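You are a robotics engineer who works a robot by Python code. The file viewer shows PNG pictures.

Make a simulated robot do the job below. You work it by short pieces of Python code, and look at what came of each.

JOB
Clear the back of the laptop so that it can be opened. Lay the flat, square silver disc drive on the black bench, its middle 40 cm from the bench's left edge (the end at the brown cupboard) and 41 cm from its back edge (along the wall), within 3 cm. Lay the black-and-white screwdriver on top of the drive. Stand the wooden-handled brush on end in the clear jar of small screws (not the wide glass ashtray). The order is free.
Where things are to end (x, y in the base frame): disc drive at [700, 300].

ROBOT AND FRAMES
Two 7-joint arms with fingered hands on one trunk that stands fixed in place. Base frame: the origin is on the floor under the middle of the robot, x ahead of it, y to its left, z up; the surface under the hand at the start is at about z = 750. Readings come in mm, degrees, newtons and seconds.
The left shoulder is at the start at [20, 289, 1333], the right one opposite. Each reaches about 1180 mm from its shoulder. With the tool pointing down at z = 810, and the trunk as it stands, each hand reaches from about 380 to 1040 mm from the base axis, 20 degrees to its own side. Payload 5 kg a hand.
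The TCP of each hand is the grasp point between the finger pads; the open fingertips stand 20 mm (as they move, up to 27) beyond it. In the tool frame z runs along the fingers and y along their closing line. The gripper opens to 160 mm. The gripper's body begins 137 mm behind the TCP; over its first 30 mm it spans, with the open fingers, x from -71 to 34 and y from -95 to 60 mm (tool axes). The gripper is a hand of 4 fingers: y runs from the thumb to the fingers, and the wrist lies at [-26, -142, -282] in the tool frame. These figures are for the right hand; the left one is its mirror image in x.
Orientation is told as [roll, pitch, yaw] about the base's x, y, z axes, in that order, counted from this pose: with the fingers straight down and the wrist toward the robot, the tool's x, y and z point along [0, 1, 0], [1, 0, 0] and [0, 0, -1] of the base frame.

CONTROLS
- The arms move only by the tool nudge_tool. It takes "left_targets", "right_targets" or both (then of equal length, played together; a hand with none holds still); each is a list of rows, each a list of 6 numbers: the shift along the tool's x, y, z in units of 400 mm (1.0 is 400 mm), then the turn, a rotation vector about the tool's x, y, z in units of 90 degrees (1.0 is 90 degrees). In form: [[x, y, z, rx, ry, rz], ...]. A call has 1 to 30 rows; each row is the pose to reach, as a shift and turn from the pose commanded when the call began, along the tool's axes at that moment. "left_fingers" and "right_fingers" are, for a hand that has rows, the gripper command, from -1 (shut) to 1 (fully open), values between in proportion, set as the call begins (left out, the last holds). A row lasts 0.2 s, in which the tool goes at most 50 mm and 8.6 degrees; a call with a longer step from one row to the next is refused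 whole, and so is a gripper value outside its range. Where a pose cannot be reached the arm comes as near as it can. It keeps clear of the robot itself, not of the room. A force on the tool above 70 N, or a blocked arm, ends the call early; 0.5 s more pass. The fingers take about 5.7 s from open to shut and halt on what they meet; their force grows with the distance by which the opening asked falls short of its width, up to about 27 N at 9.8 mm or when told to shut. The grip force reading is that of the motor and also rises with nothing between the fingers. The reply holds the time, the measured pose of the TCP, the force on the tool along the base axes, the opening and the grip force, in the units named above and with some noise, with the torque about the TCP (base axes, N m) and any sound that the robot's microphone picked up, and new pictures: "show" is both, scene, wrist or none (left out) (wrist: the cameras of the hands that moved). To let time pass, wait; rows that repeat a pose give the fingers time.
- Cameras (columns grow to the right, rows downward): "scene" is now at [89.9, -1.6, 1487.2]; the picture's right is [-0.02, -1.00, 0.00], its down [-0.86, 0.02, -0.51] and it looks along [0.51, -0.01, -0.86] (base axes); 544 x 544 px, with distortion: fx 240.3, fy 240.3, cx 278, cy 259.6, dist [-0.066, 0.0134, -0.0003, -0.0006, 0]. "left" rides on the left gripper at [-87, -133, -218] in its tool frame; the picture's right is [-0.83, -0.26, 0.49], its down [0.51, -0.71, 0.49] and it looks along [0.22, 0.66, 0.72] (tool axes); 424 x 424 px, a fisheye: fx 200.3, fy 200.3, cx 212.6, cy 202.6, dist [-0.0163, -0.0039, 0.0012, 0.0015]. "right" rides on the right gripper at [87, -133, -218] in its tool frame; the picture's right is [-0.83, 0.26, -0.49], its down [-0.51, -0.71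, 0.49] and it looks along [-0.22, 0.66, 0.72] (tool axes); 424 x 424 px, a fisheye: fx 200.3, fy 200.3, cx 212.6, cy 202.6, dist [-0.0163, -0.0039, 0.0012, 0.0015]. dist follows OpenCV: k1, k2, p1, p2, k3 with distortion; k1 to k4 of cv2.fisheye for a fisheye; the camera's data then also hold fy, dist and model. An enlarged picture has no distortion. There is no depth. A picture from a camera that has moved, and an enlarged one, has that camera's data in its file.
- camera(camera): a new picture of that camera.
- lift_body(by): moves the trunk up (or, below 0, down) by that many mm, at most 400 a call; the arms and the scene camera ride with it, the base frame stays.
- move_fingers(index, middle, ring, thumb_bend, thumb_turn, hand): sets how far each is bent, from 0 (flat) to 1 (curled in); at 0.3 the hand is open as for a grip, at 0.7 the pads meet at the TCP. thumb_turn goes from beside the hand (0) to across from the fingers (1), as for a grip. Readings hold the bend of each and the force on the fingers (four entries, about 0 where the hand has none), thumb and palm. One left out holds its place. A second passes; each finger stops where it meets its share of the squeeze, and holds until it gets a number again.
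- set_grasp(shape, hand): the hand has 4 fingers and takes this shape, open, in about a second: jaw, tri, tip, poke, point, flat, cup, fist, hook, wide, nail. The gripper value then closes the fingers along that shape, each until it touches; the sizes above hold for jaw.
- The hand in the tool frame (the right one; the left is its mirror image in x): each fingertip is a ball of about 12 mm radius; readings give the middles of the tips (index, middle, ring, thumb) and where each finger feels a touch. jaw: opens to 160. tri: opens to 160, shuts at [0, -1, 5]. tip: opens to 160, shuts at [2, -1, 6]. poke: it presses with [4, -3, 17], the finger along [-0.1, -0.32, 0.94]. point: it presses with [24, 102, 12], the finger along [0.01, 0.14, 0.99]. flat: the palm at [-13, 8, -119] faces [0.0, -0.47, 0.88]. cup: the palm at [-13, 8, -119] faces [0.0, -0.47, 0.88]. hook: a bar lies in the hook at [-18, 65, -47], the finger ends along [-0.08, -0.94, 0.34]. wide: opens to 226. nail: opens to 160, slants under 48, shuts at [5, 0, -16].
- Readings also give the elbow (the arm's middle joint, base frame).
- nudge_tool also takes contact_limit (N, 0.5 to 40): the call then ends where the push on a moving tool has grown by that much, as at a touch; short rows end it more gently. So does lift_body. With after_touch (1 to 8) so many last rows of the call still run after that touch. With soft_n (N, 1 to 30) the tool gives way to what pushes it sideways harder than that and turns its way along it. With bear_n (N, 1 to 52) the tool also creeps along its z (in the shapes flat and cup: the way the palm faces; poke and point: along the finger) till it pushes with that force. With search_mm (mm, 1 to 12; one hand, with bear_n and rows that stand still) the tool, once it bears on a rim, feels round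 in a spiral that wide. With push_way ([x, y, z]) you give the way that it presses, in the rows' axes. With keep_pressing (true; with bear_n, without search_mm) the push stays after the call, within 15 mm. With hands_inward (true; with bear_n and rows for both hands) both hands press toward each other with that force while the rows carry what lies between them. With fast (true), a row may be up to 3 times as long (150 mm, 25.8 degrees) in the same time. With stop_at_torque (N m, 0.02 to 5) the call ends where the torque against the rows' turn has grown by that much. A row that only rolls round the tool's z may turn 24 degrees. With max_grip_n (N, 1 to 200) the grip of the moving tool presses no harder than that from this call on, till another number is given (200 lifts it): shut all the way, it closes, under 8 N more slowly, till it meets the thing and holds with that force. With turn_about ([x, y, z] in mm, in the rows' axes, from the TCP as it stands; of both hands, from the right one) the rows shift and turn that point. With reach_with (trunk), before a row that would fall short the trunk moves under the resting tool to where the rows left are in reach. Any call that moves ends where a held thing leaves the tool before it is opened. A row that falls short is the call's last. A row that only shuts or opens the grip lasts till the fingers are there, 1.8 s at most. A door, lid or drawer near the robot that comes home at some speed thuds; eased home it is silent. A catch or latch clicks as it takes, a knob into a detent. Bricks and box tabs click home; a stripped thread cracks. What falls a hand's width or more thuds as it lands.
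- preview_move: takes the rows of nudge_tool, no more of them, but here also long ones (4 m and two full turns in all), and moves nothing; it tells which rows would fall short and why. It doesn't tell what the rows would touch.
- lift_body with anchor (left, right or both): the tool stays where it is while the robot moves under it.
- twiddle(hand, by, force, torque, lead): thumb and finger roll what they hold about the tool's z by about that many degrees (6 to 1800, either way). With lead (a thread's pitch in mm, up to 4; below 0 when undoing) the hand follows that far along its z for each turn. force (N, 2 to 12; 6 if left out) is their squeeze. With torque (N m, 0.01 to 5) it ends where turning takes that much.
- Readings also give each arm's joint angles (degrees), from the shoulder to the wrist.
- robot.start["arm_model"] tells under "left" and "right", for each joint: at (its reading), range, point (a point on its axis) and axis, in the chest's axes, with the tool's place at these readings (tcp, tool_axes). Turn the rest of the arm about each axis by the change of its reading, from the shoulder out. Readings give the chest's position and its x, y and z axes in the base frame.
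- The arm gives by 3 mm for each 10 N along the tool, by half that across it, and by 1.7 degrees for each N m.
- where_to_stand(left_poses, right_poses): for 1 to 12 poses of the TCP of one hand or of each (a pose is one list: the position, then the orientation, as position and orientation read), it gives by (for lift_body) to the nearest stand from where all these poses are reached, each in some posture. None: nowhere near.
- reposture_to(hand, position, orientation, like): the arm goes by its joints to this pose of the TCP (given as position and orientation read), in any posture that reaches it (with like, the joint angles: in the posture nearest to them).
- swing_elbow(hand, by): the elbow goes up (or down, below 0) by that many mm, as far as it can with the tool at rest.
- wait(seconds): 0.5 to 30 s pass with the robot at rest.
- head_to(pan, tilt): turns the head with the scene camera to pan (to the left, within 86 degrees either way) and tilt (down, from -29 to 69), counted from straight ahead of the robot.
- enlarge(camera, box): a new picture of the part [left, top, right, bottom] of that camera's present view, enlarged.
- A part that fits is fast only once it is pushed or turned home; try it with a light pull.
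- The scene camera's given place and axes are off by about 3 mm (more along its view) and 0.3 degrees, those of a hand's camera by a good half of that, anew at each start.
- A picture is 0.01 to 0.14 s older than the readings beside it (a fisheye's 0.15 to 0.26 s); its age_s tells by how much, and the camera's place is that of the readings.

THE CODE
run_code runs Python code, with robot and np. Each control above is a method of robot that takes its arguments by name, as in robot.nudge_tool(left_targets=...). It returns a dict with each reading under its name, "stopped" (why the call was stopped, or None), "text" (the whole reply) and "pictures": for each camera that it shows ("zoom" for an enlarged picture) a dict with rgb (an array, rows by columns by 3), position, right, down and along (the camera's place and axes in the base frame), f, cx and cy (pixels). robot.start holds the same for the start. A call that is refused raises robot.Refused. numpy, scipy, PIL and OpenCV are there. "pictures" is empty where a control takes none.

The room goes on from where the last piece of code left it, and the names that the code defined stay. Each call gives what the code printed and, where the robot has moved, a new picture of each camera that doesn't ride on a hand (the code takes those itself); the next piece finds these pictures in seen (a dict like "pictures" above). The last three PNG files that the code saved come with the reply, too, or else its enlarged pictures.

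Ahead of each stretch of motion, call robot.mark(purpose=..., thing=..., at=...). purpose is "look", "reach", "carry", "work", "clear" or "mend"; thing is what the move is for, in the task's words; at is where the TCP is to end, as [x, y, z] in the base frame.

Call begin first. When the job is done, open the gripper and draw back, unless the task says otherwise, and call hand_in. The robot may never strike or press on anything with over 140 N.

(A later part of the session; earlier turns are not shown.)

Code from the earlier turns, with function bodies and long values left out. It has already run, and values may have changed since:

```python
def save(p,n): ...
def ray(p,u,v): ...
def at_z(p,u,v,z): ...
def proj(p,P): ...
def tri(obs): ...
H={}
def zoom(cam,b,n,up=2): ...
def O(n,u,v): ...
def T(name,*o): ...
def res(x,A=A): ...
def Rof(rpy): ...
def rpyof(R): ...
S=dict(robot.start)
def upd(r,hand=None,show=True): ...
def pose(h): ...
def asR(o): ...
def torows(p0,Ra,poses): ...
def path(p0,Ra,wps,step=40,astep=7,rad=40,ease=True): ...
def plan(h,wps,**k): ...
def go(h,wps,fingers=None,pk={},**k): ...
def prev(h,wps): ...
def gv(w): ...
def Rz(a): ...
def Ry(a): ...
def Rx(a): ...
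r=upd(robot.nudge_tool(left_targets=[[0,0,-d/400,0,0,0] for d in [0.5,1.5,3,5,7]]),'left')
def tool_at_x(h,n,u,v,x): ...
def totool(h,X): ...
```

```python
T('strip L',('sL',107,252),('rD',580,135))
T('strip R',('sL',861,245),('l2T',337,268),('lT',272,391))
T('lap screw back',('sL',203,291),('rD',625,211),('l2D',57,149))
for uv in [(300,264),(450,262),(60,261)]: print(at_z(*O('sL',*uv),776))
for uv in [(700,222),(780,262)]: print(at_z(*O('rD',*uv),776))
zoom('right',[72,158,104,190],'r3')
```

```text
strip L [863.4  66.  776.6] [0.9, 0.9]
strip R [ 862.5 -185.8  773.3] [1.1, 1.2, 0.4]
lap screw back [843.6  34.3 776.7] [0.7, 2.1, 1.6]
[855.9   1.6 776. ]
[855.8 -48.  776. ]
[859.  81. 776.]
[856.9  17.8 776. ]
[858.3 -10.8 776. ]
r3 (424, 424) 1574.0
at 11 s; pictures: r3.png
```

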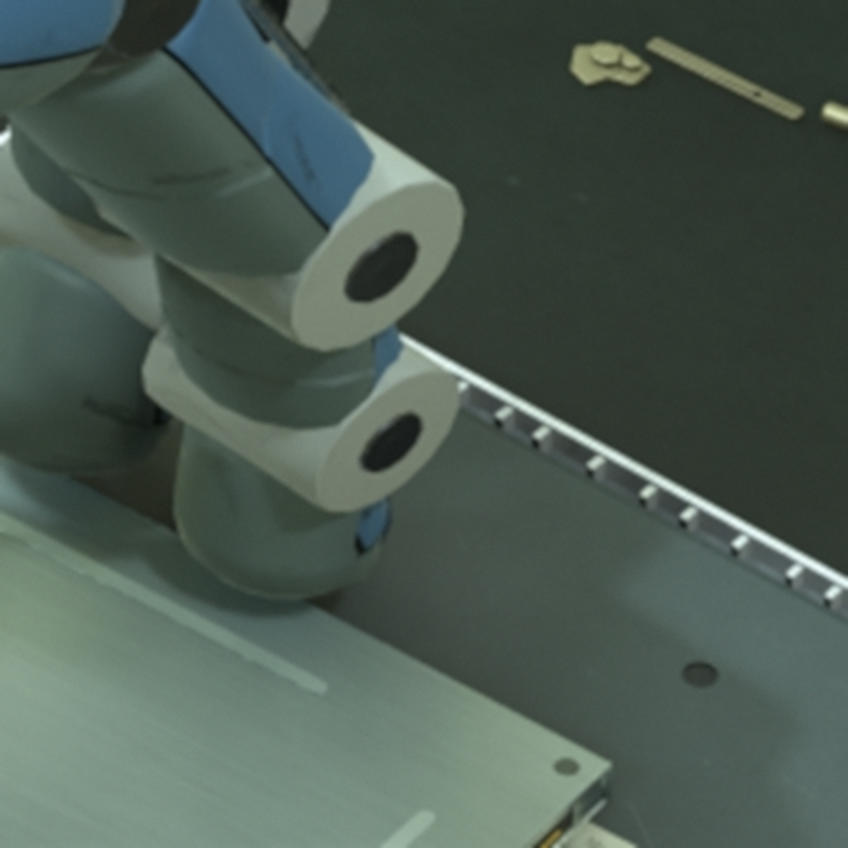

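```python
robot.mark(purpose='mend',thing='silver disc drive',at=[759,1,795])
p0,Ra=pose('left')
ps=path(p0,Ra,[([758.5,1,803],[0,-2.5,0])],step=1.3,ease=False)
ps+=path(ps[-1][0],ps[-1][1],[([760,1,792],[0,-2.5,0])],step=1.8,ease=False)
print(len(ps))
r=upd(robot.nudge_tool(left_targets=torows(p0,Ra,ps),left_fingers=1,contact_limit=2),'left')
def tips(h):
    p0,R=pose(h)
    print(' tips',[ (p0+R@np.array(t)).round(1).tolist() for t in S[h+'_fingertips']])
def touches(r,h):
    p0,R=pose(h)
    print(' touch',[None if t is None else (p0+R@np.array(t)).round(1).tolist() for t in r.get(h+'_touch',[])])
tips('left');touches(r,'left')
zoom('left',[165,180,305,325],'l3')
zoom('right',[33,160,100,227],'r3')
```

```text
15
t 14.9 stopped stopped in row 15 (left hand): the force on the tool changed by as much as was asked; the commanded pose now lies on the row's line, as far along as the tool got
   left_position [760.1, 0.2, 795.7]
   left_orientation [0.0, -2.2, -0.1]
   left_contact_force [0.4, -1.7, 1.0]
   left_moment [0.0, 0.09, 0.0]
   left_grip_width 154.1
   left_finger_force 0.0
   left_shape tri
   left_bend [0.3, 0.3, 0.95, 0.24, 0.97]
   left_finger forces [0.0, 0.0, 0.0, 0.0, 1.0, 0.0]
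   left_fingertips [[-15.5, 91.6, 4.8], [14.9, 92.8, 5.9], [44.8, -11.2, -87.4], [0.2, -93.1, 2.7]]
   left_touch [None, None, None, [0.2, -94.2, 16.2]]
   left_joint angles [106.5, -10.5, 22.4, 84.6, 53.3, 31.2, -48.7]
   left_elbow [449.9, 195.4, 1426.8]
   left joints allow a turn about the tool's z of [110.0, -90.0]
 tips [[851.8, -15.5, 794.4], [853.1, 14.9, 793.4], [745.6, 45.0, 882.6], [667.2, 0.6, 789.4]]
 touch [None, None, None, [666.6, 0.6, 775.9]]
l3 (424, 424) 469.7
r3 (424, 424) 617.2
at 15 s; pictures: scene, l3.png, r3.png
```

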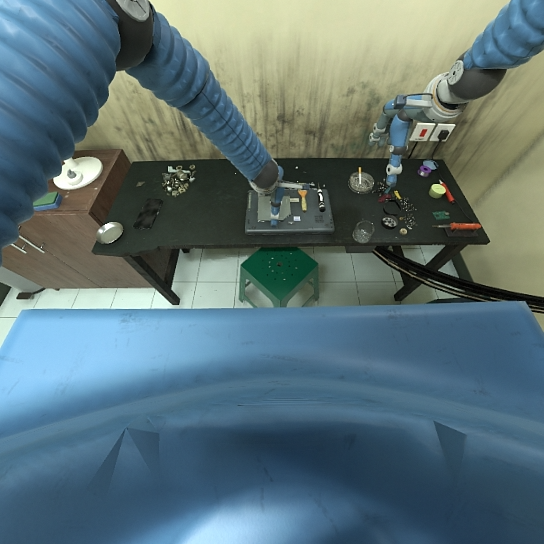

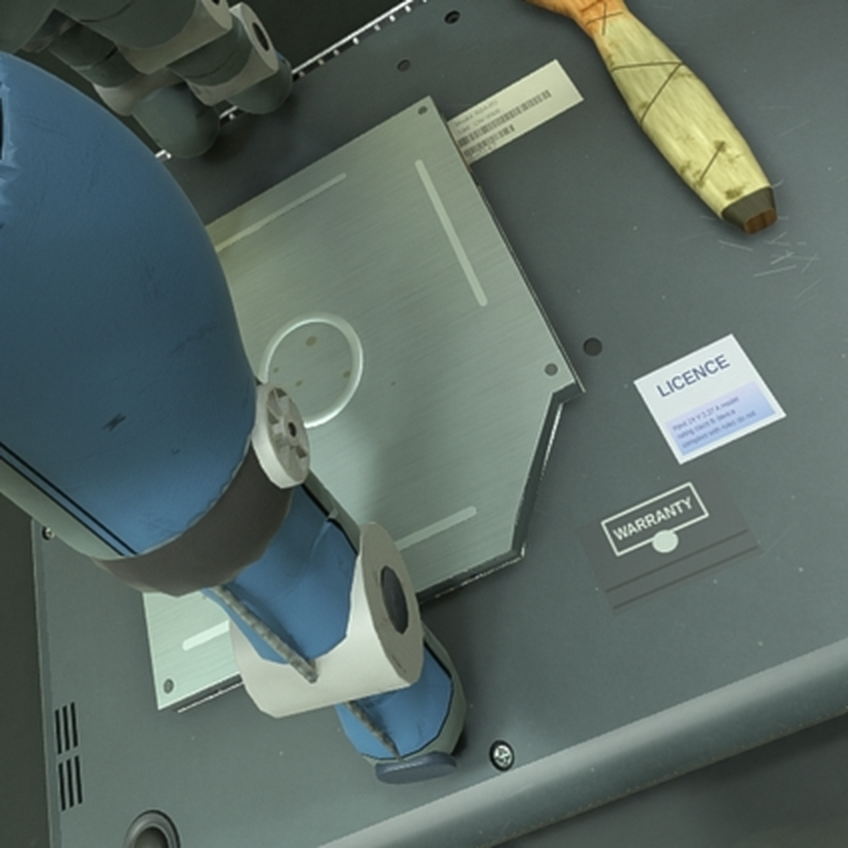

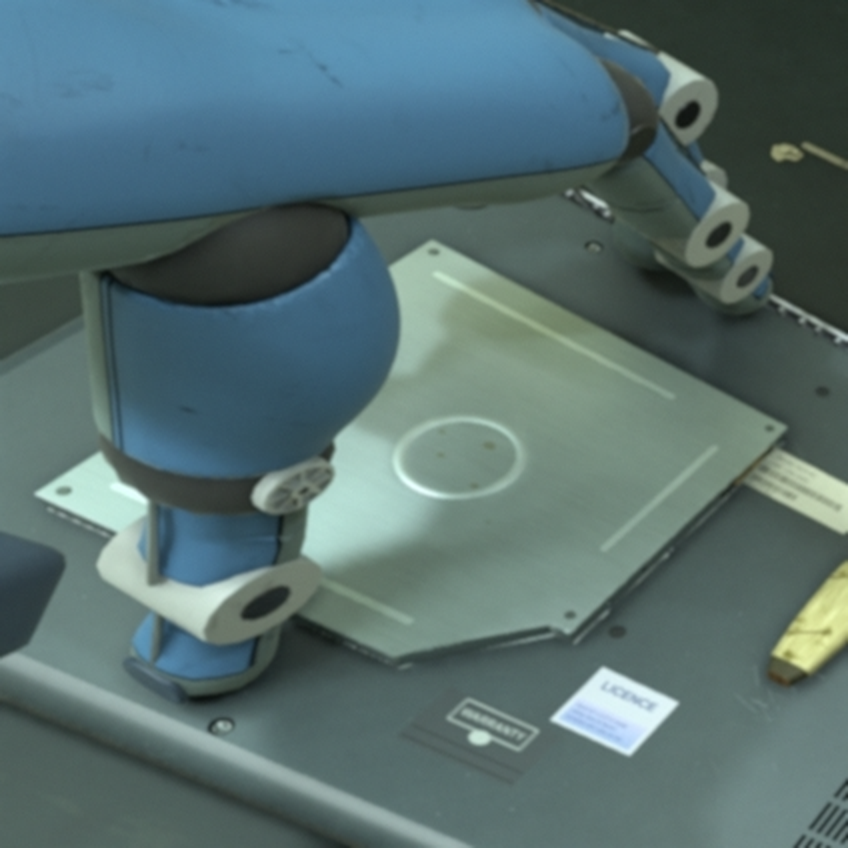

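```python
robot.mark(purpose='work',thing='silver disc drive',at=[817,-2,792])
r=go('left',[([764,0.5,796.5],[0,-2.2,0]),([780,0,796.5],[0,-2.2,0]),([817,-1.5,791.8],[0,0.7,0])],pk=dict(step=4.5,rad=4),contact_limit=6)
tips('left');touches(r,'left')
zoom('left',[165,180,305,325],'l3')
zoom('right',[42,145,109,212],'r3')
```

```text
15 rows
t 18.5 stopped None
   left_position [816.1, -1.4, 789.8]
   left_orientation [0.1, 0.4, 0.3]
   left_contact_force [-1.3, 1.1, 1.3]
   left_moment [0.04, 0.19, -0.04]
   left_grip_width 154.1
   left_finger_force 0.0
   left_shape tri
   left_bend [0.3, 0.3, 0.95, 0.22, 0.97]
   left_finger forces [0.0, 0.1, 0.1, 0.1, 2.2, 0.1]
   left_fingertips [[-15.5, 91.6, 4.8], [14.9, 92.8, 5.9], [44.8, -11.2, -87.4], [0.4, -94.2, 1.5]]
   left_touch [None, None, None, [0.3, -90.5, 10.8]]
   left_joint angles [102.3, -10.7, 21.4, 70.7, 73.6, 25.0, -71.5]
   left_elbow [452.8, 192.0, 1393.5]
   left joints allow a turn about the tool's z of [80.0, -60.0]
 tips [[907.7, -16.4, 784.3], [908.8, 14.0, 783.3], [805.3, 43.2, 877.4], [721.9, -1.5, 789.0]]
 touch [None, None, None, [725.5, -1.6, 779.6]]
l3 (424, 424) 469.7
r3 (424, 424) 649.7
at 19 s; pictures: scene, l3.png, r3.png
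```

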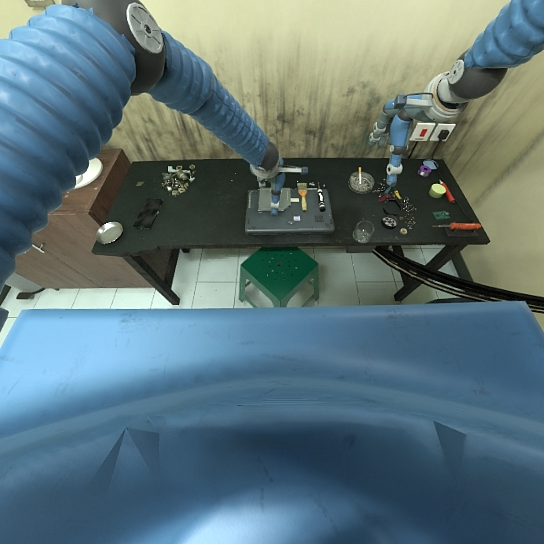

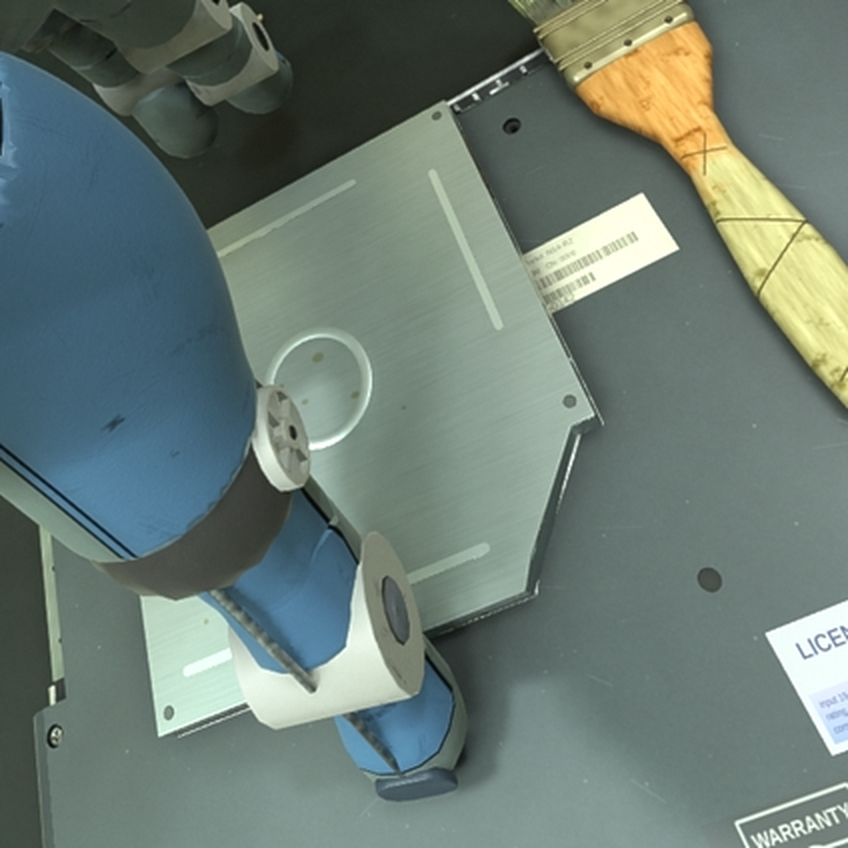

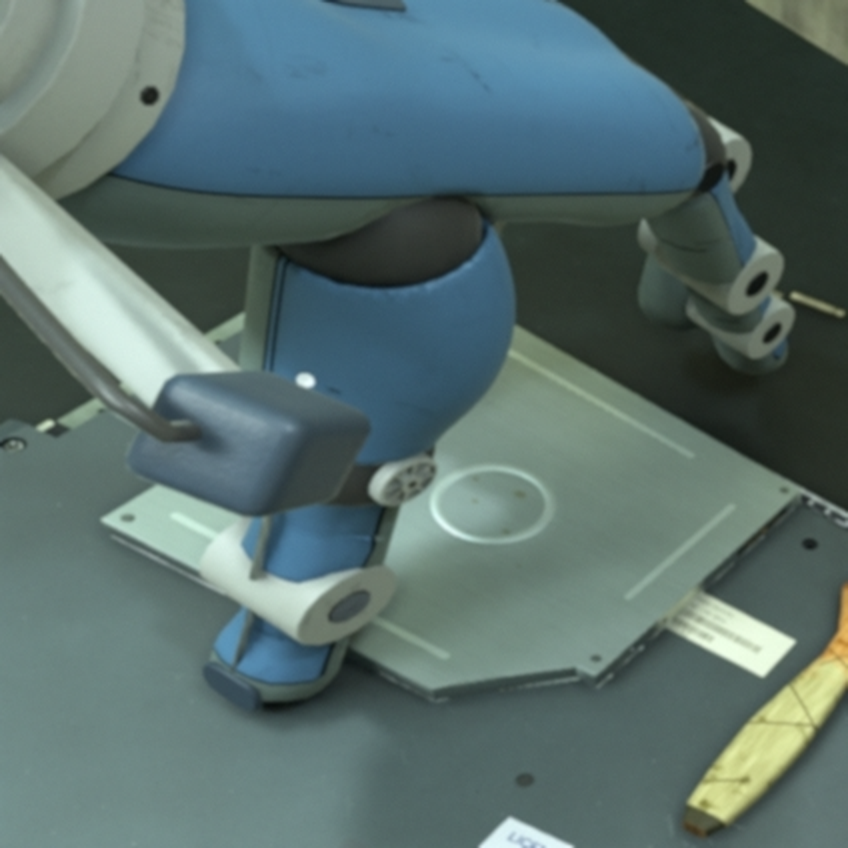

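```python
T('BR',('l3',436,115),('r3',784,490));T('FL',('l3',168,712),('r3',127,518));T('FR',('l3',569,401),('r3',596,658))
robot.mark(purpose='reach',thing='silver disc drive',at=[816,-1,790])
r=upd(robot.move_fingers(hand='left',index=0.56,middle=0.56,thumb_bend=0.36),'left')
tips('left');touches(r,'left')
zoom('left',[165,180,305,325],'l3')
zoom('right',[42,145,109,212],'r3')
```

```text
BR [848.2 -66.2 795. ] [1.0, 1.0]
FL [741.   67.3 773.6] [1.3, 1.3]
FR [759.1 -64.2 796.9] [0.0, 0.0]
t 20.9 stopped None
   left_position [817.1, -0.6, 790.9]
   left_orientation [0.1, 0.2, 0.2]
   left_contact_force [1.2, 1.2, 1.4]
   left_mean force [0.16, 0.43, 1.03]
   left_moment [0.03, 0.03, -0.04]
   left_grip_width 149.8
   left_finger_force 5.0
   left_shape fingers
   left_bend [0.38, 0.48, 0.95, 0.35, 0.97]
   left_finger forces [0.1, 5.3, 0.1, 0.1, 3.9, 0.0]
   left_fingertips [[-12.6, 70.1, 11.3], [19.4, 55.1, 6.9], [44.8, -11.2, -87.4], [-3.4, -95.6, 2.3]]
   left_touch [None, [19.5, 46.6, 10.0], None, [-3.2, -85.4, 7.6]]
   left_joint angles [102.4, -10.7, 21.3, 70.8, 73.1, 25.0, -71.0]
   left_elbow [454.1, 192.9, 1392.6]
 tips [[887.2, -12.9, 779.3], [872.1, 19.0, 783.8], [806.0, 44.0, 878.4], [721.5, -4.3, 788.9]]
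 touch [None, [863.6, 19.1, 780.8], None, [731.7, -4.1, 783.6]]
l3 (424, 424) 469.7
r3 (424, 424) 649.7
at 21 s; pictures: scene, l3.png, r3.png
```

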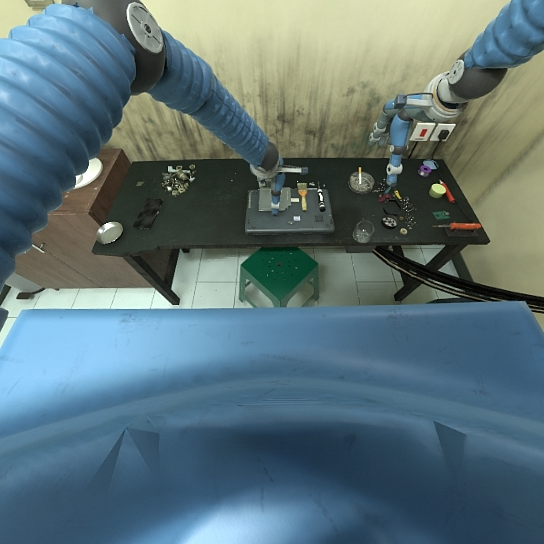

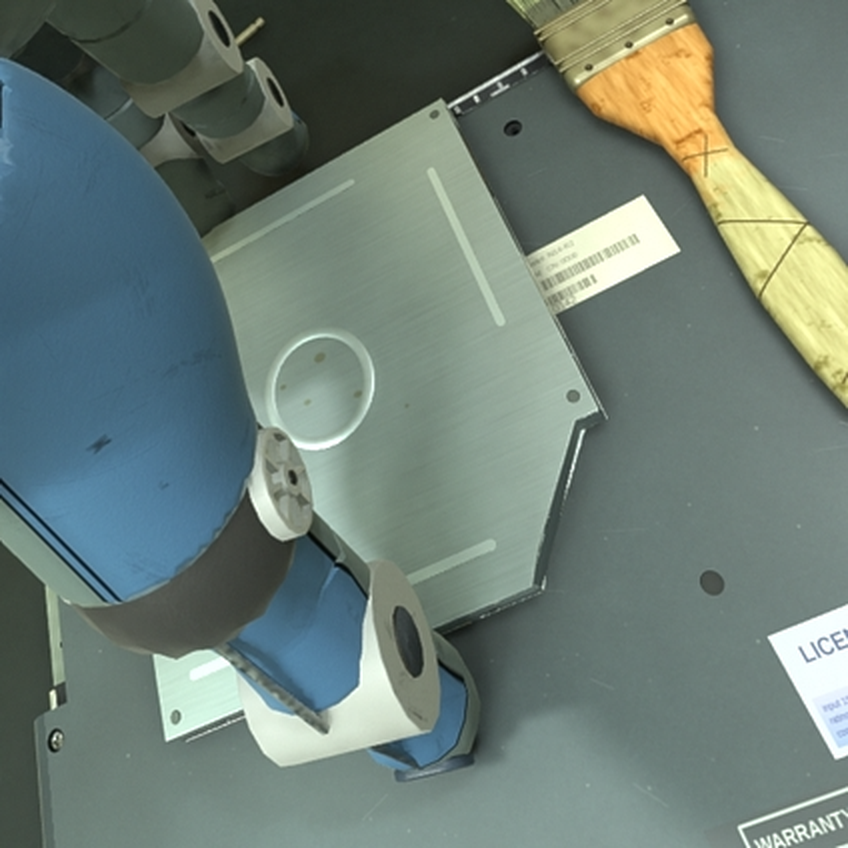

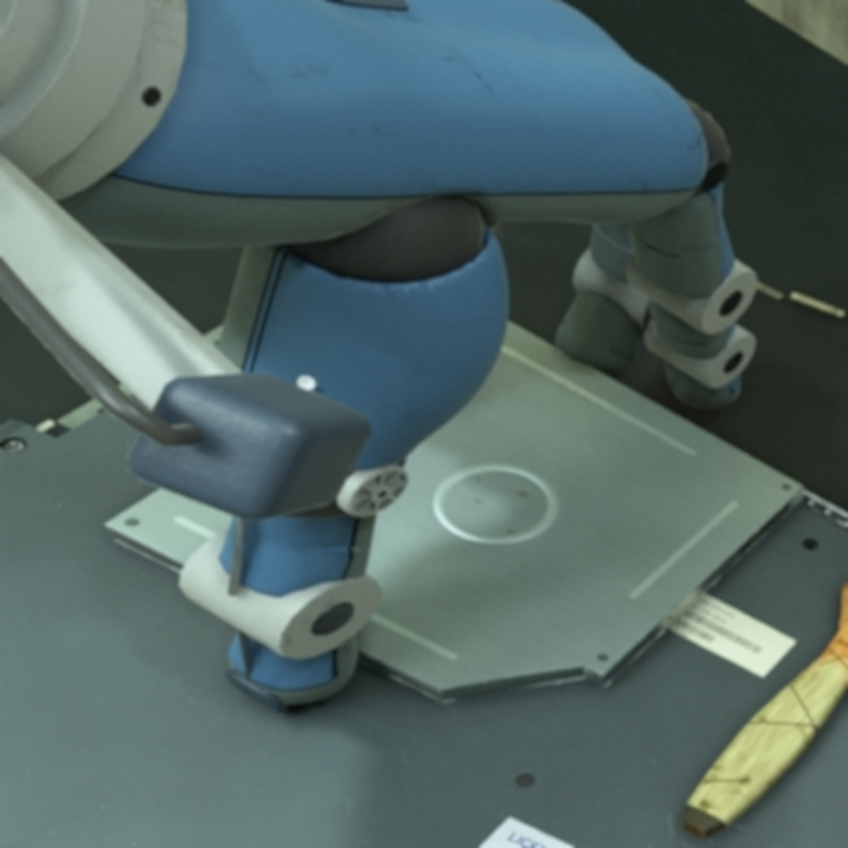

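```python
print(r['text'][-700:])
r=upd(robot.wait(seconds=0.5),'left')
tips('left');touches(r,'left')
for n,uv in dict(BR=(434,114),FL=(175,717),FR=(573,396)).items(): print(n,at_z(*O('l3',*uv),785.6))
for n,uv in dict(BR=(786,487),FL=(132,522),FR=(602,657)).items(): print(n,at_z(*O('r3',*uv),785.6))
zoom('right',[70,150,104,184],'r4')
```

```text
1044.4]
right_orientation: [0.1, 0.0, 0.0]
right_contact_force: [0.1, -0.2, 0.6]
right_mean force: [-0.11, 0.15, 0.08]
right_moment: [-0.05, -0.01, 0.02]
right_grip_width: 159.7
right_finger_force: 0.0
right_shape: jaw
right_bend: [0.3, 0.3, 0.3, 0.3, 0.97]
right_finger forces: [0.0, 0.0, 0.0, 0.1, 0.0, 0.0]
right_fingertips: [[10.7, 91.1, 5.1], [-19.0, 91.8, 5.3], [-47.9, 92.7, 0.2], [0.9, -92.9, 2.8]]
right_joint angles: [144.2, 7.2, -3.5, 113.3, -10.1, 6.8, 2.2]
right_elbow: [309.1, -345.0, 1669.6]
trunk travel left (down, up): [-334.0, 356.0]
chest position: [11.0, -3.1, 1329.8]
chest axes: [[1.0, 0.0001, -0.0085], [0.0, 1.0, 0.0019], [0.0085, -0.0019, 1.0]]
head pan, tilt: [-1.2, 58.6]
t 21.4 stopped None
   left_position [816.9, -0.7, 790.8]
   left_orientation [0.2, 0.2, 0.1]
   left_contact_force [2.1, 1.3, 2.3]
   left_mean force [1.56, 0.78, 2.09]
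   left_moment [0.04, -0.02, -0.02]
   left_grip_width 145.3
   left_finger_force 4.2
   left_shape fingers
   left_bend [0.41, 0.48, 0.95, 0.38, 0.97]
   left_finger forces [0.0, 5.6, 0.1, 0.0, 3.2, 0.0]
   left_fingertips [[-11.9, 65.0, 10.6], [19.5, 55.9, 7.0], [44.8, -11.2, -87.4], [-2.3, -94.5, 0.8]]
   left_touch [None, [19.6, 48.2, 10.7], None, [-2.9, -83.5, 6.3]]
   left_joint angles [102.4, -10.8, 21.3, 70.9, 73.0, 25.0, -71.0]
   left_elbow [454.1, 192.9, 1392.6]
 tips [[881.9, -12.4, 779.9], [872.7, 18.9, 783.7], [805.9, 43.8, 878.4], [722.4, -3.2, 790.3]]
 touch [None, [865.0, 19.0, 780.0], None, [733.4, -3.7, 784.8]]
BR [855.7 -66.9 785.6]
FL [736.5  55.1 785.6]
FR [764.  -65.8 785.6]
BR [856.4 -61.6 785.6]
FL [736.6  59.5 785.6]
FR [764.8 -60.9 785.6]
r4 (424, 424) 1433.1
at 21 s; pictures: scene, r4.png
```

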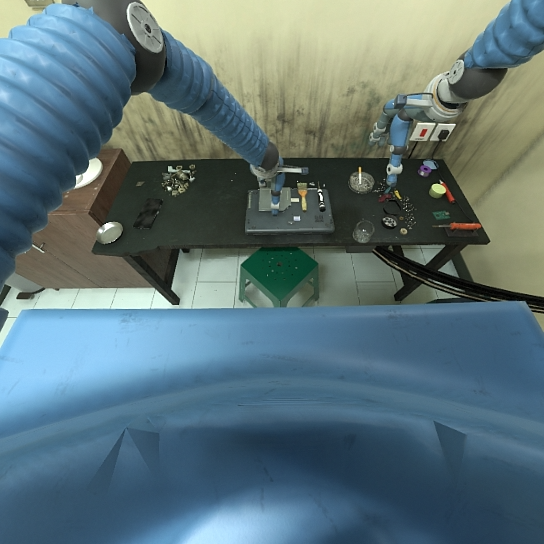

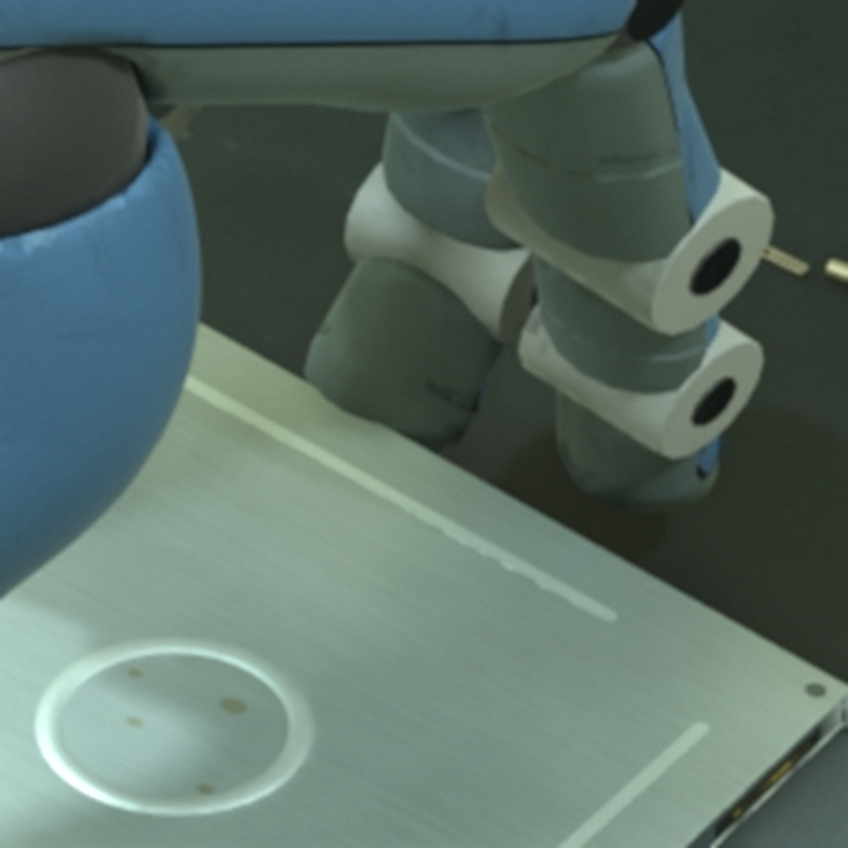

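```python
r=upd(robot.wait(seconds=1.3),'left')
tips('left');touches(r,'left')
zoom('left',[165,180,305,325],'l3')
zoom('right',[42,145,109,212],'r3')
```

```text
t 22.7 stopped None
   left_position [816.7, -0.9, 790.9]
   left_orientation [0.2, 0.1, 0.1]
   left_contact_force [1.3, 0.9, 2.0]
   left_mean force [0.98, 0.91, 2.17]
   left_moment [0.02, -0.04, -0.03]
   left_grip_width 145.1
   left_finger_force 3.9
   left_shape fingers
   left_bend [0.41, 0.48, 0.95, 0.38, 0.97]
   left_finger forces [0.0, 5.3, 0.0, 0.0, 2.9, 0.1]
   left_fingertips [[-11.9, 65.0, 10.6], [19.5, 55.9, 7.0], [44.8, -11.2, -87.4], [-2.3, -94.5, 0.8]]
   left_touch [None, [20.4, 48.5, 10.6], None, [-3.4, -83.8, 6.1]]
   left_joint angles [102.4, -10.9, 21.3, 70.9, 72.9, 25.1, -70.8]
   left_elbow [454.1, 192.9, 1392.6]
 tips [[881.7, -12.6, 780.1], [872.6, 18.7, 783.9], [805.6, 43.6, 878.5], [722.2, -3.4, 790.3]]
 touch [None, [865.1, 19.6, 780.3], None, [732.9, -4.4, 784.9]]
l3 (424, 424) 469.7
r3 (424, 424) 649.7
at 23 s; pictures: scene, l3.png, r3.png
```

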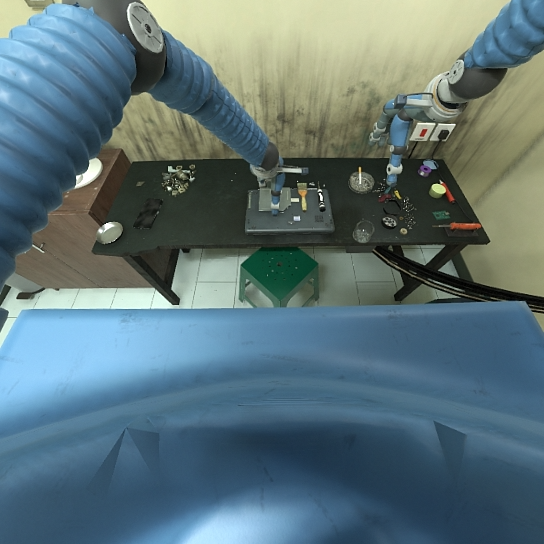

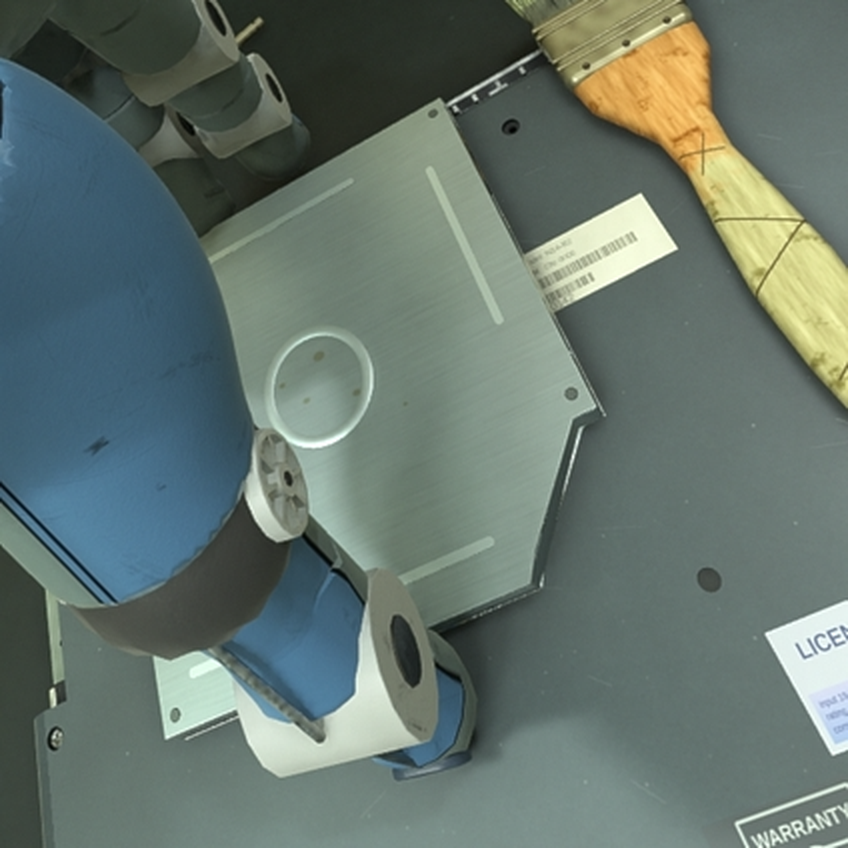

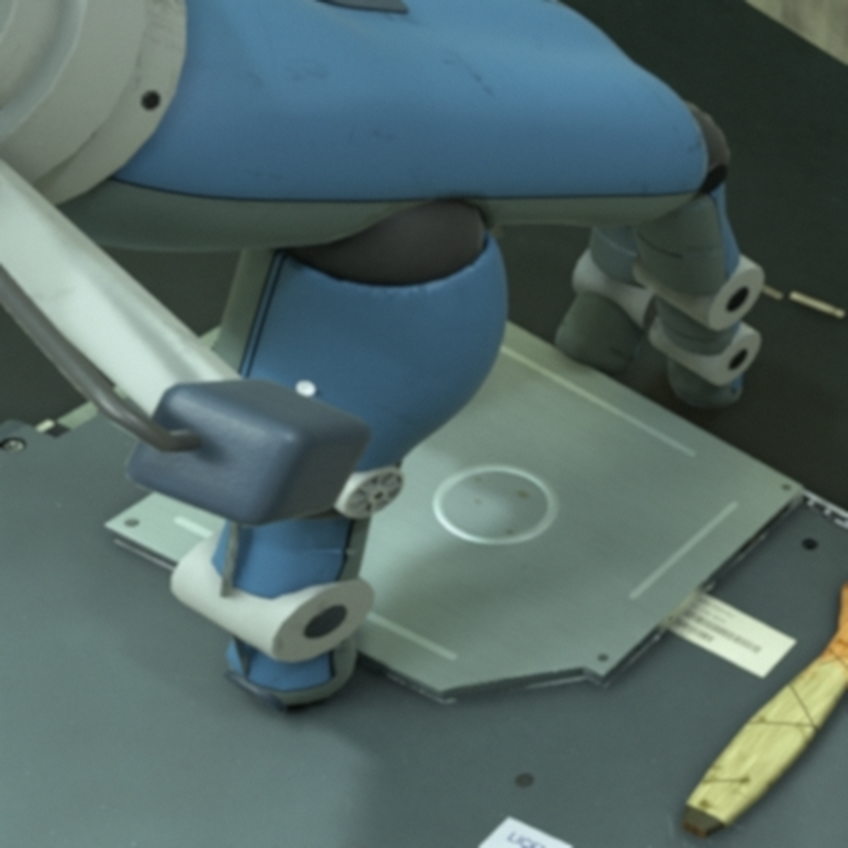

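```python
robot.mark(purpose='work',thing='silver disc drive',at=[823,-1,791])
r=upd(robot.nudge_tool(left_targets=[[0,d/400,0,0,0,0] for d in [1.5,3.5,5.5,6.5]]),'left')
tips('left');touches(r,'left')
robot.mark(purpose='reach',thing='silver disc drive',at=[823,-1,791])
r=upd(robot.move_fingers(hand='left',index=0.62),'left')
tips('left');touches(r,'left')
zoom('left',[165,180,305,325],'l3')
zoom('right',[42,145,109,212],'r3')
```

```text
t 23.8 stopped None
   left_position [820.7, -2.3, 790.3]
   left_orientation [0.1, 0.5, 0.2]
   left_contact_force [-0.7, -0.5, -0.5]
   left_moment [-0.01, 0.12, -0.03]
   left_grip_width 135.9
   left_finger_force 3.3
   left_shape fingers
   left_bend [0.46, 0.48, 0.95, 0.38, 0.97]
   left_finger forces [0.4, 2.8, 0.0, 0.0, 3.6, 0.0]
   left_fingertips [[-11.3, 55.2, 9.7], [20.2, 55.0, 7.3], [44.8, -11.2, -87.4], [-2.9, -94.9, 1.1]]
   left_touch [[-11.2, 44.4, 13.2], [19.6, 45.1, 5.7], None, [-2.9, -83.3, 6.2]]
   left_joint angles [102.0, -10.8, 21.4, 69.5, 75.4, 24.8, -73.7]
   left_elbow [455.3, 192.6, 1391.4]
   left joints allow a turn about the tool's z of [80.0, -60.0]
 tips [[875.9, -13.4, 780.1], [875.6, 18.1, 782.6], [810.1, 42.3, 877.9], [725.8, -5.5, 790.0]]
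 touch [[865.0, -13.3, 776.7], [865.7, 17.5, 784.2], None, [737.4, -5.5, 784.8]]
t 24.7 stopped None
   left_position [821.8, -1.8, 791.0]
   left_orientation [0.1, 0.2, 0.2]
   left_contact_force [0.8, -0.2, 0.5]
   left_mean force [0.91, -0.11, 0.27]
   left_moment [-0.02, 0.05, 0.02]
   left_grip_width 133.9
   left_finger_force 5.7
   left_shape fingers
   left_bend [0.47, 0.49, 0.95, 0.38, 0.97]
   left_finger forces [3.8, 2.3, 0.1, 0.1, 4.7, 0.1]
   left_fingertips [[-10.6, 53.9, 11.6], [20.1, 54.2, 7.5], [44.8, -11.2, -87.4], [-2.9, -94.9, 1.1]]
   left_touch [[-10.4, 43.9, 11.5], [19.9, 44.2, 6.0], None, [-2.6, -84.7, 6.4]]
   left_joint angles [102.0, -10.8, 21.4, 69.5, 75.3, 24.8, -73.5]
   left_elbow [455.3, 192.6, 1391.4]
 tips [[875.7, -12.2, 779.2], [875.9, 18.5, 783.3], [810.7, 42.8, 878.5], [726.9, -5.0, 790.2]]
 touch [[865.7, -12.0, 779.3], [865.9, 18.3, 784.9], None, [737.1, -4.7, 784.9]]
l3 (424, 424) 469.7
r3 (424, 424) 649.7
at 25 s; pictures: scene, l3.png, r3.png
```

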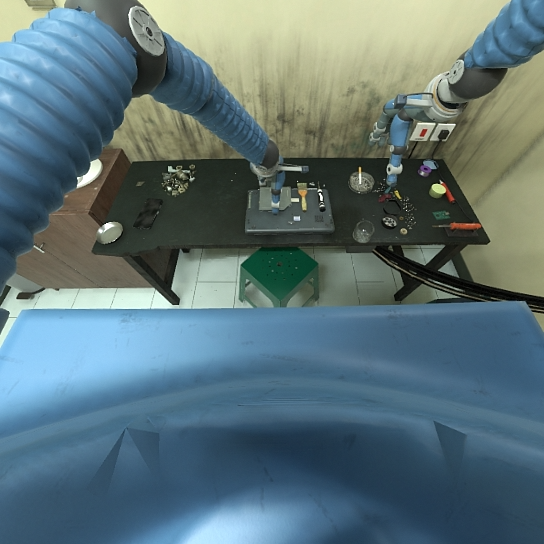

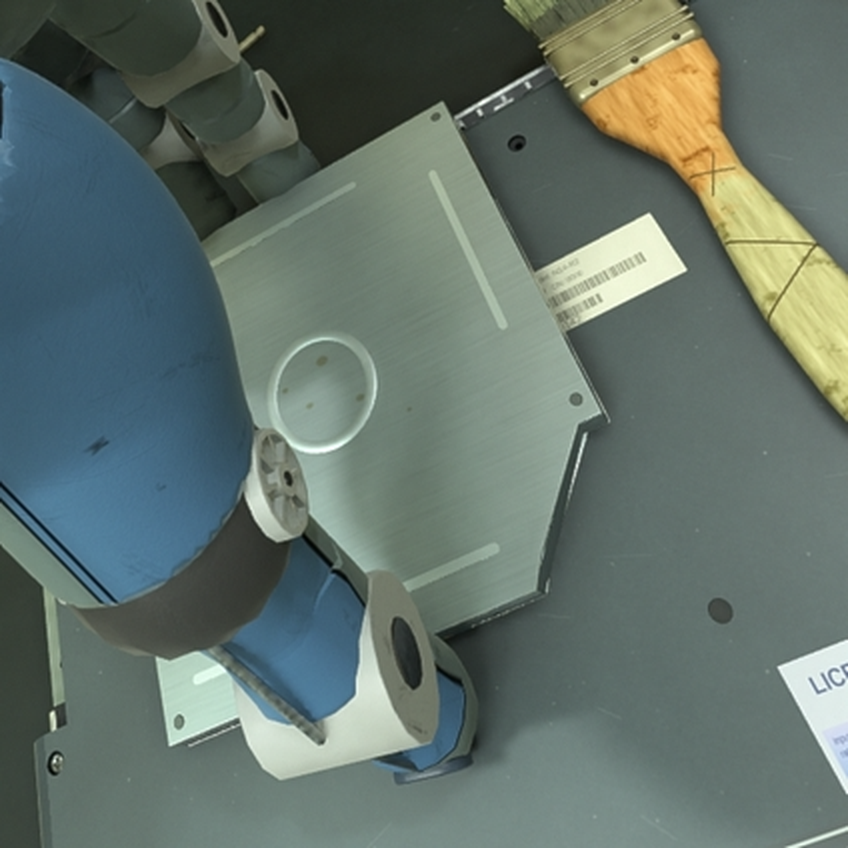

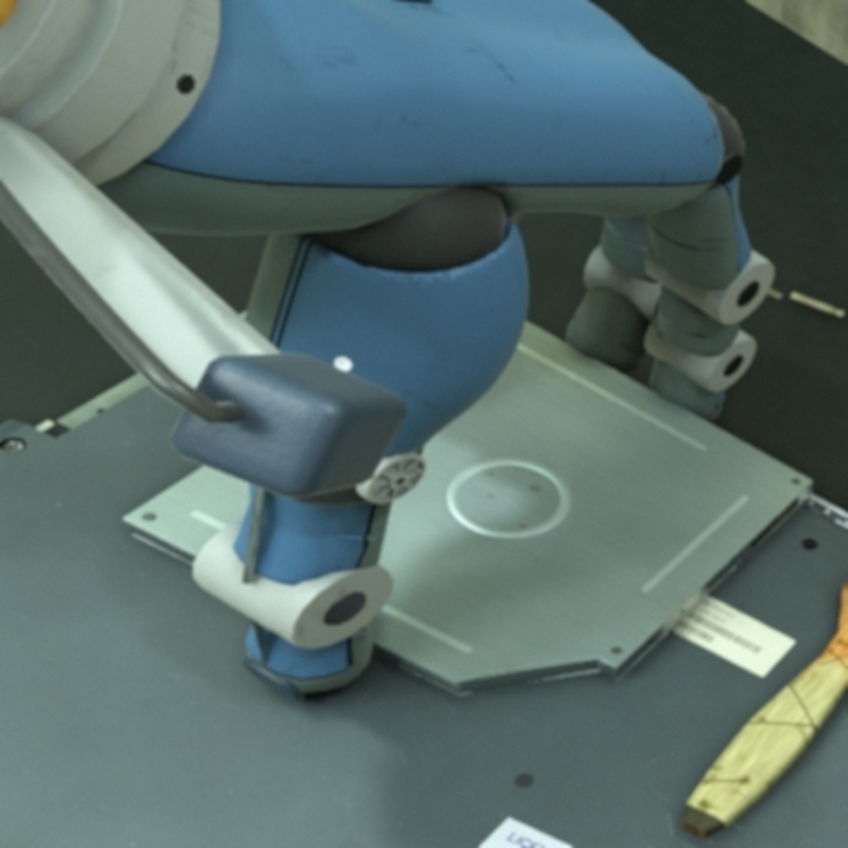

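```python
r=upd(robot.move_fingers(hand='left',index=0.62,middle=0.62,thumb_bend=0.44),'left')
tips('left');touches(r,'left')
zoom('right',[42,145,109,212],'r3')
```

```text
t 25.6 stopped None
   left_position [821.0, -2.7, 791.5]
   left_orientation [0.1, 0.7, 0.2]
   left_contact_force [1.0, -0.8, 2.8]
   left_mean force [0.7, -0.14, 2.29]
   left_moment [0.02, 0.31, -0.01]
   left_grip_width 132.5
   left_finger_force 12.2
   left_shape fingers
   left_bend [0.47, 0.48, 0.95, 0.35, 0.97]
   left_finger forces [6.9, 5.4, 0.0, 0.0, 12.3, 0.1]
   left_fingertips [[-10.6, 53.9, 11.6], [20.0, 55.0, 8.6], [44.8, -11.2, -87.4], [-1.6, -93.8, 1.9]]
   left_touch [[-11.0, 45.7, 11.4], [20.0, 44.9, 7.7], None, [-2.7, -82.9, 7.7]]
   left_joint angles [102.0, -10.7, 21.6, 69.4, 76.5, 24.9, -74.9]
   left_elbow [455.3, 192.6, 1391.4]
 tips [[874.8, -13.1, 779.2], [875.8, 17.5, 782.3], [810.7, 41.9, 879.1], [727.2, -4.6, 790.7]]
 touch [[866.6, -13.5, 779.5], [865.7, 17.5, 783.3], None, [738.0, -5.7, 784.8]]
r3 (424, 424) 649.7
at 26 s; pictures: scene, r3.png
```

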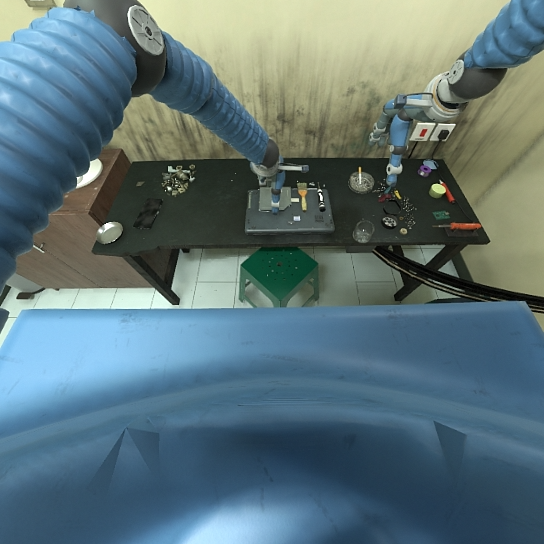

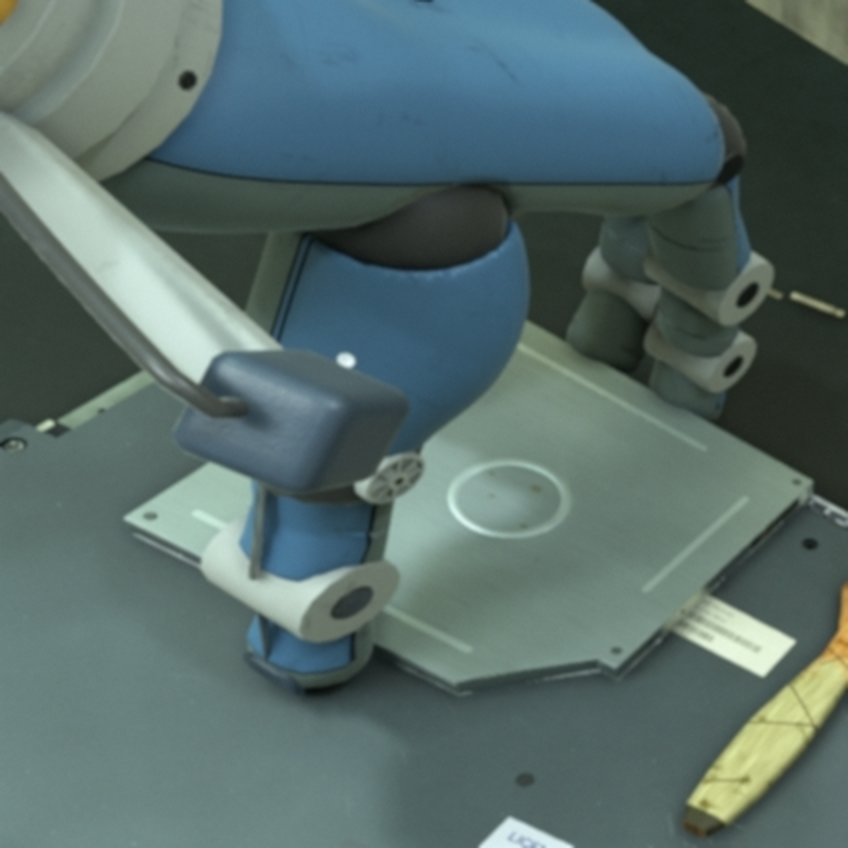

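```python
robot.mark(purpose='carry',thing='silver disc drive',at=[719,300,768])
r=upd(robot.nudge_tool(left_targets=[[0,0,-d/400,0,0,0] for d in [1.5,4,8,12,15]]),'left')
tips('left');touches(r,'left')
zoom('left',[165,180,305,325],'l3')
zoom('scene',[252,182,298,228],'s3')
```

```text
t 27.2 stopped stopped in row 5 (left hand): the held thing left the tool; the commanded pose is now the measured one
   left_position [823.9, -2.6, 804.2]
   left_orientation [0.2, 0.1, 0.2]
   left_contact_force [0.6, -0.4, -0.6]
   left_moment [0.01, -0.02, -0.01]
   left_grip_width 102.3
   left_finger_force 0.1
   left_shape fingers
   left_bend [0.52, 0.52, 0.95, 0.4, 0.99]
   left_finger forces [0.0, 0.0, 0.1, 0.1, 0.0, 0.1]
   left_fingertips [[-10.3, 44.2, 11.2], [20.3, 47.5, 8.5], [44.8, -11.2, -87.4], [-1.6, -72.1, 6.1]]
   left_joint angles [103.4, -10.6, 21.8, 70.3, 76.6, 25.0, -74.7]
   left_elbow [453.0, 193.5, 1399.6]
   left joints allow a turn about the tool's z of [80.0, -60.0]
 tips [[868.1, -12.7, 792.9], [871.3, 17.9, 795.7], [812.7, 41.9, 891.8], [751.8, -4.4, 798.2]]
 touch []
l3 (424, 424) 469.7
s3 (544, 544) 2805.1
at 27 s; pictures: scene, l3.png, s3.png
```

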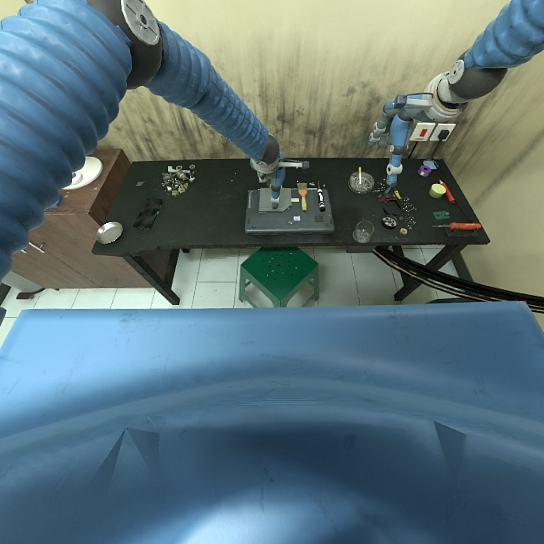

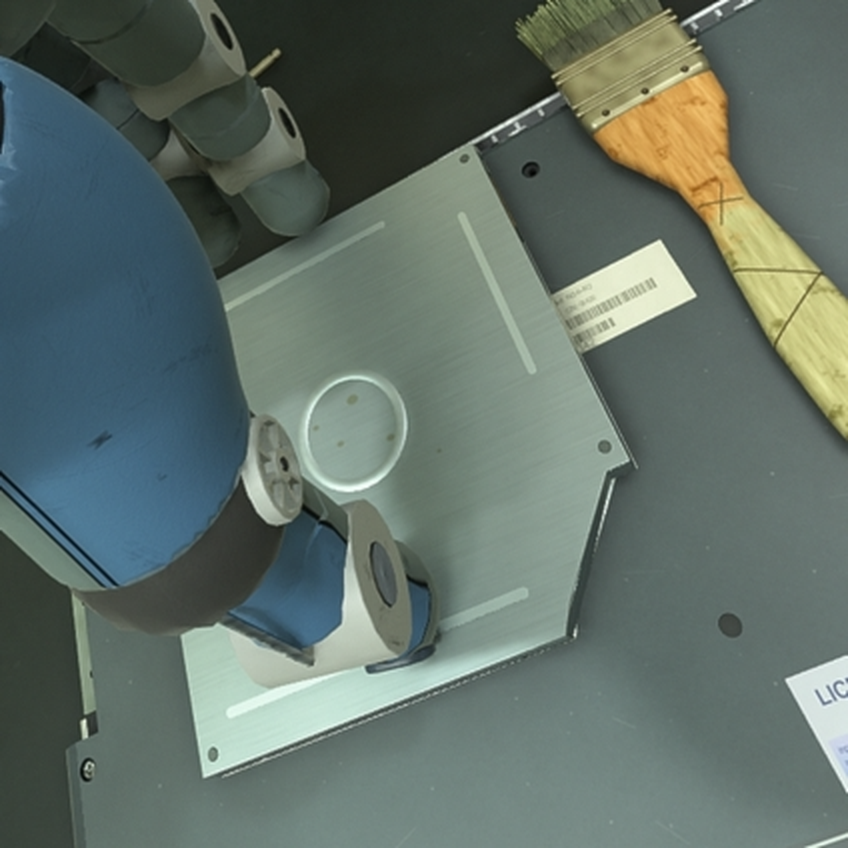

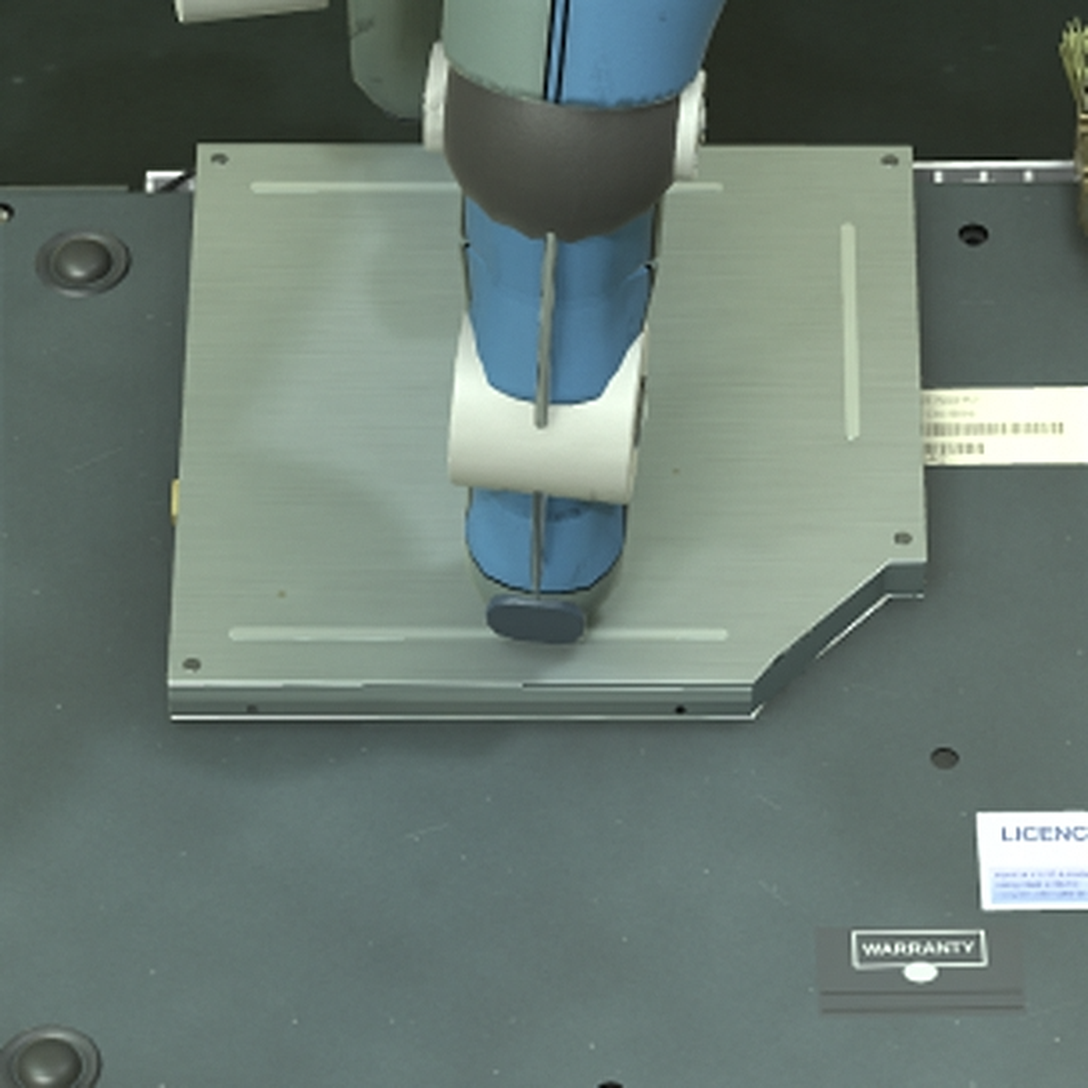

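```python
for n,uv in dict(BR=(464,158),FL=(213,753),FR=(604,447),ring=(354,433)).items(): print(n,at_z(*O('l3',*uv),785.6))
for n,uv in dict(BR=(890,160),FL=(192,664),FR=(903,538),BL=(220,159)).items(): print(n,at_z(*O('s3',*uv),786.5))
print('orig',at_z(*O('l2D',211,333),785.6))
prev('left',[([798,0,795],[0,2,0]),([822,80,795],[0,2,-30]),([822,80,787],[0,0,-30]),([822,80,830],[0,0,-30]),([700,300,800],[0,0,0]),([700,300,768],[0,0,0])])
zoom('scene',[240,182,280,222],'s4')
```

```text
BR [852.5 -68.1 785.6]
FL [735.2  54.1 785.6]
FR [761.4 -66.1 785.6]
ring [791.9  -7.4 785.6]
BR [851.  -67.5 786.5]
FL [735.3  53.7 786.5]
FR [760.8 -65.6 786.5]
BL [853.9  50.8 786.5]
orig [744.6  -1.5 785.6]
every row is in reach
left fingertips at the last pose, as now bent (base frame): [[744.0, 289.0, 757.0], [748.0, 320.0, 760.0], [689.0, 345.0, 855.0], [628.0, 299.0, 762.0]]
s4 (544, 544) 3225.8
at 27 s; pictures: scene, s4.png
```

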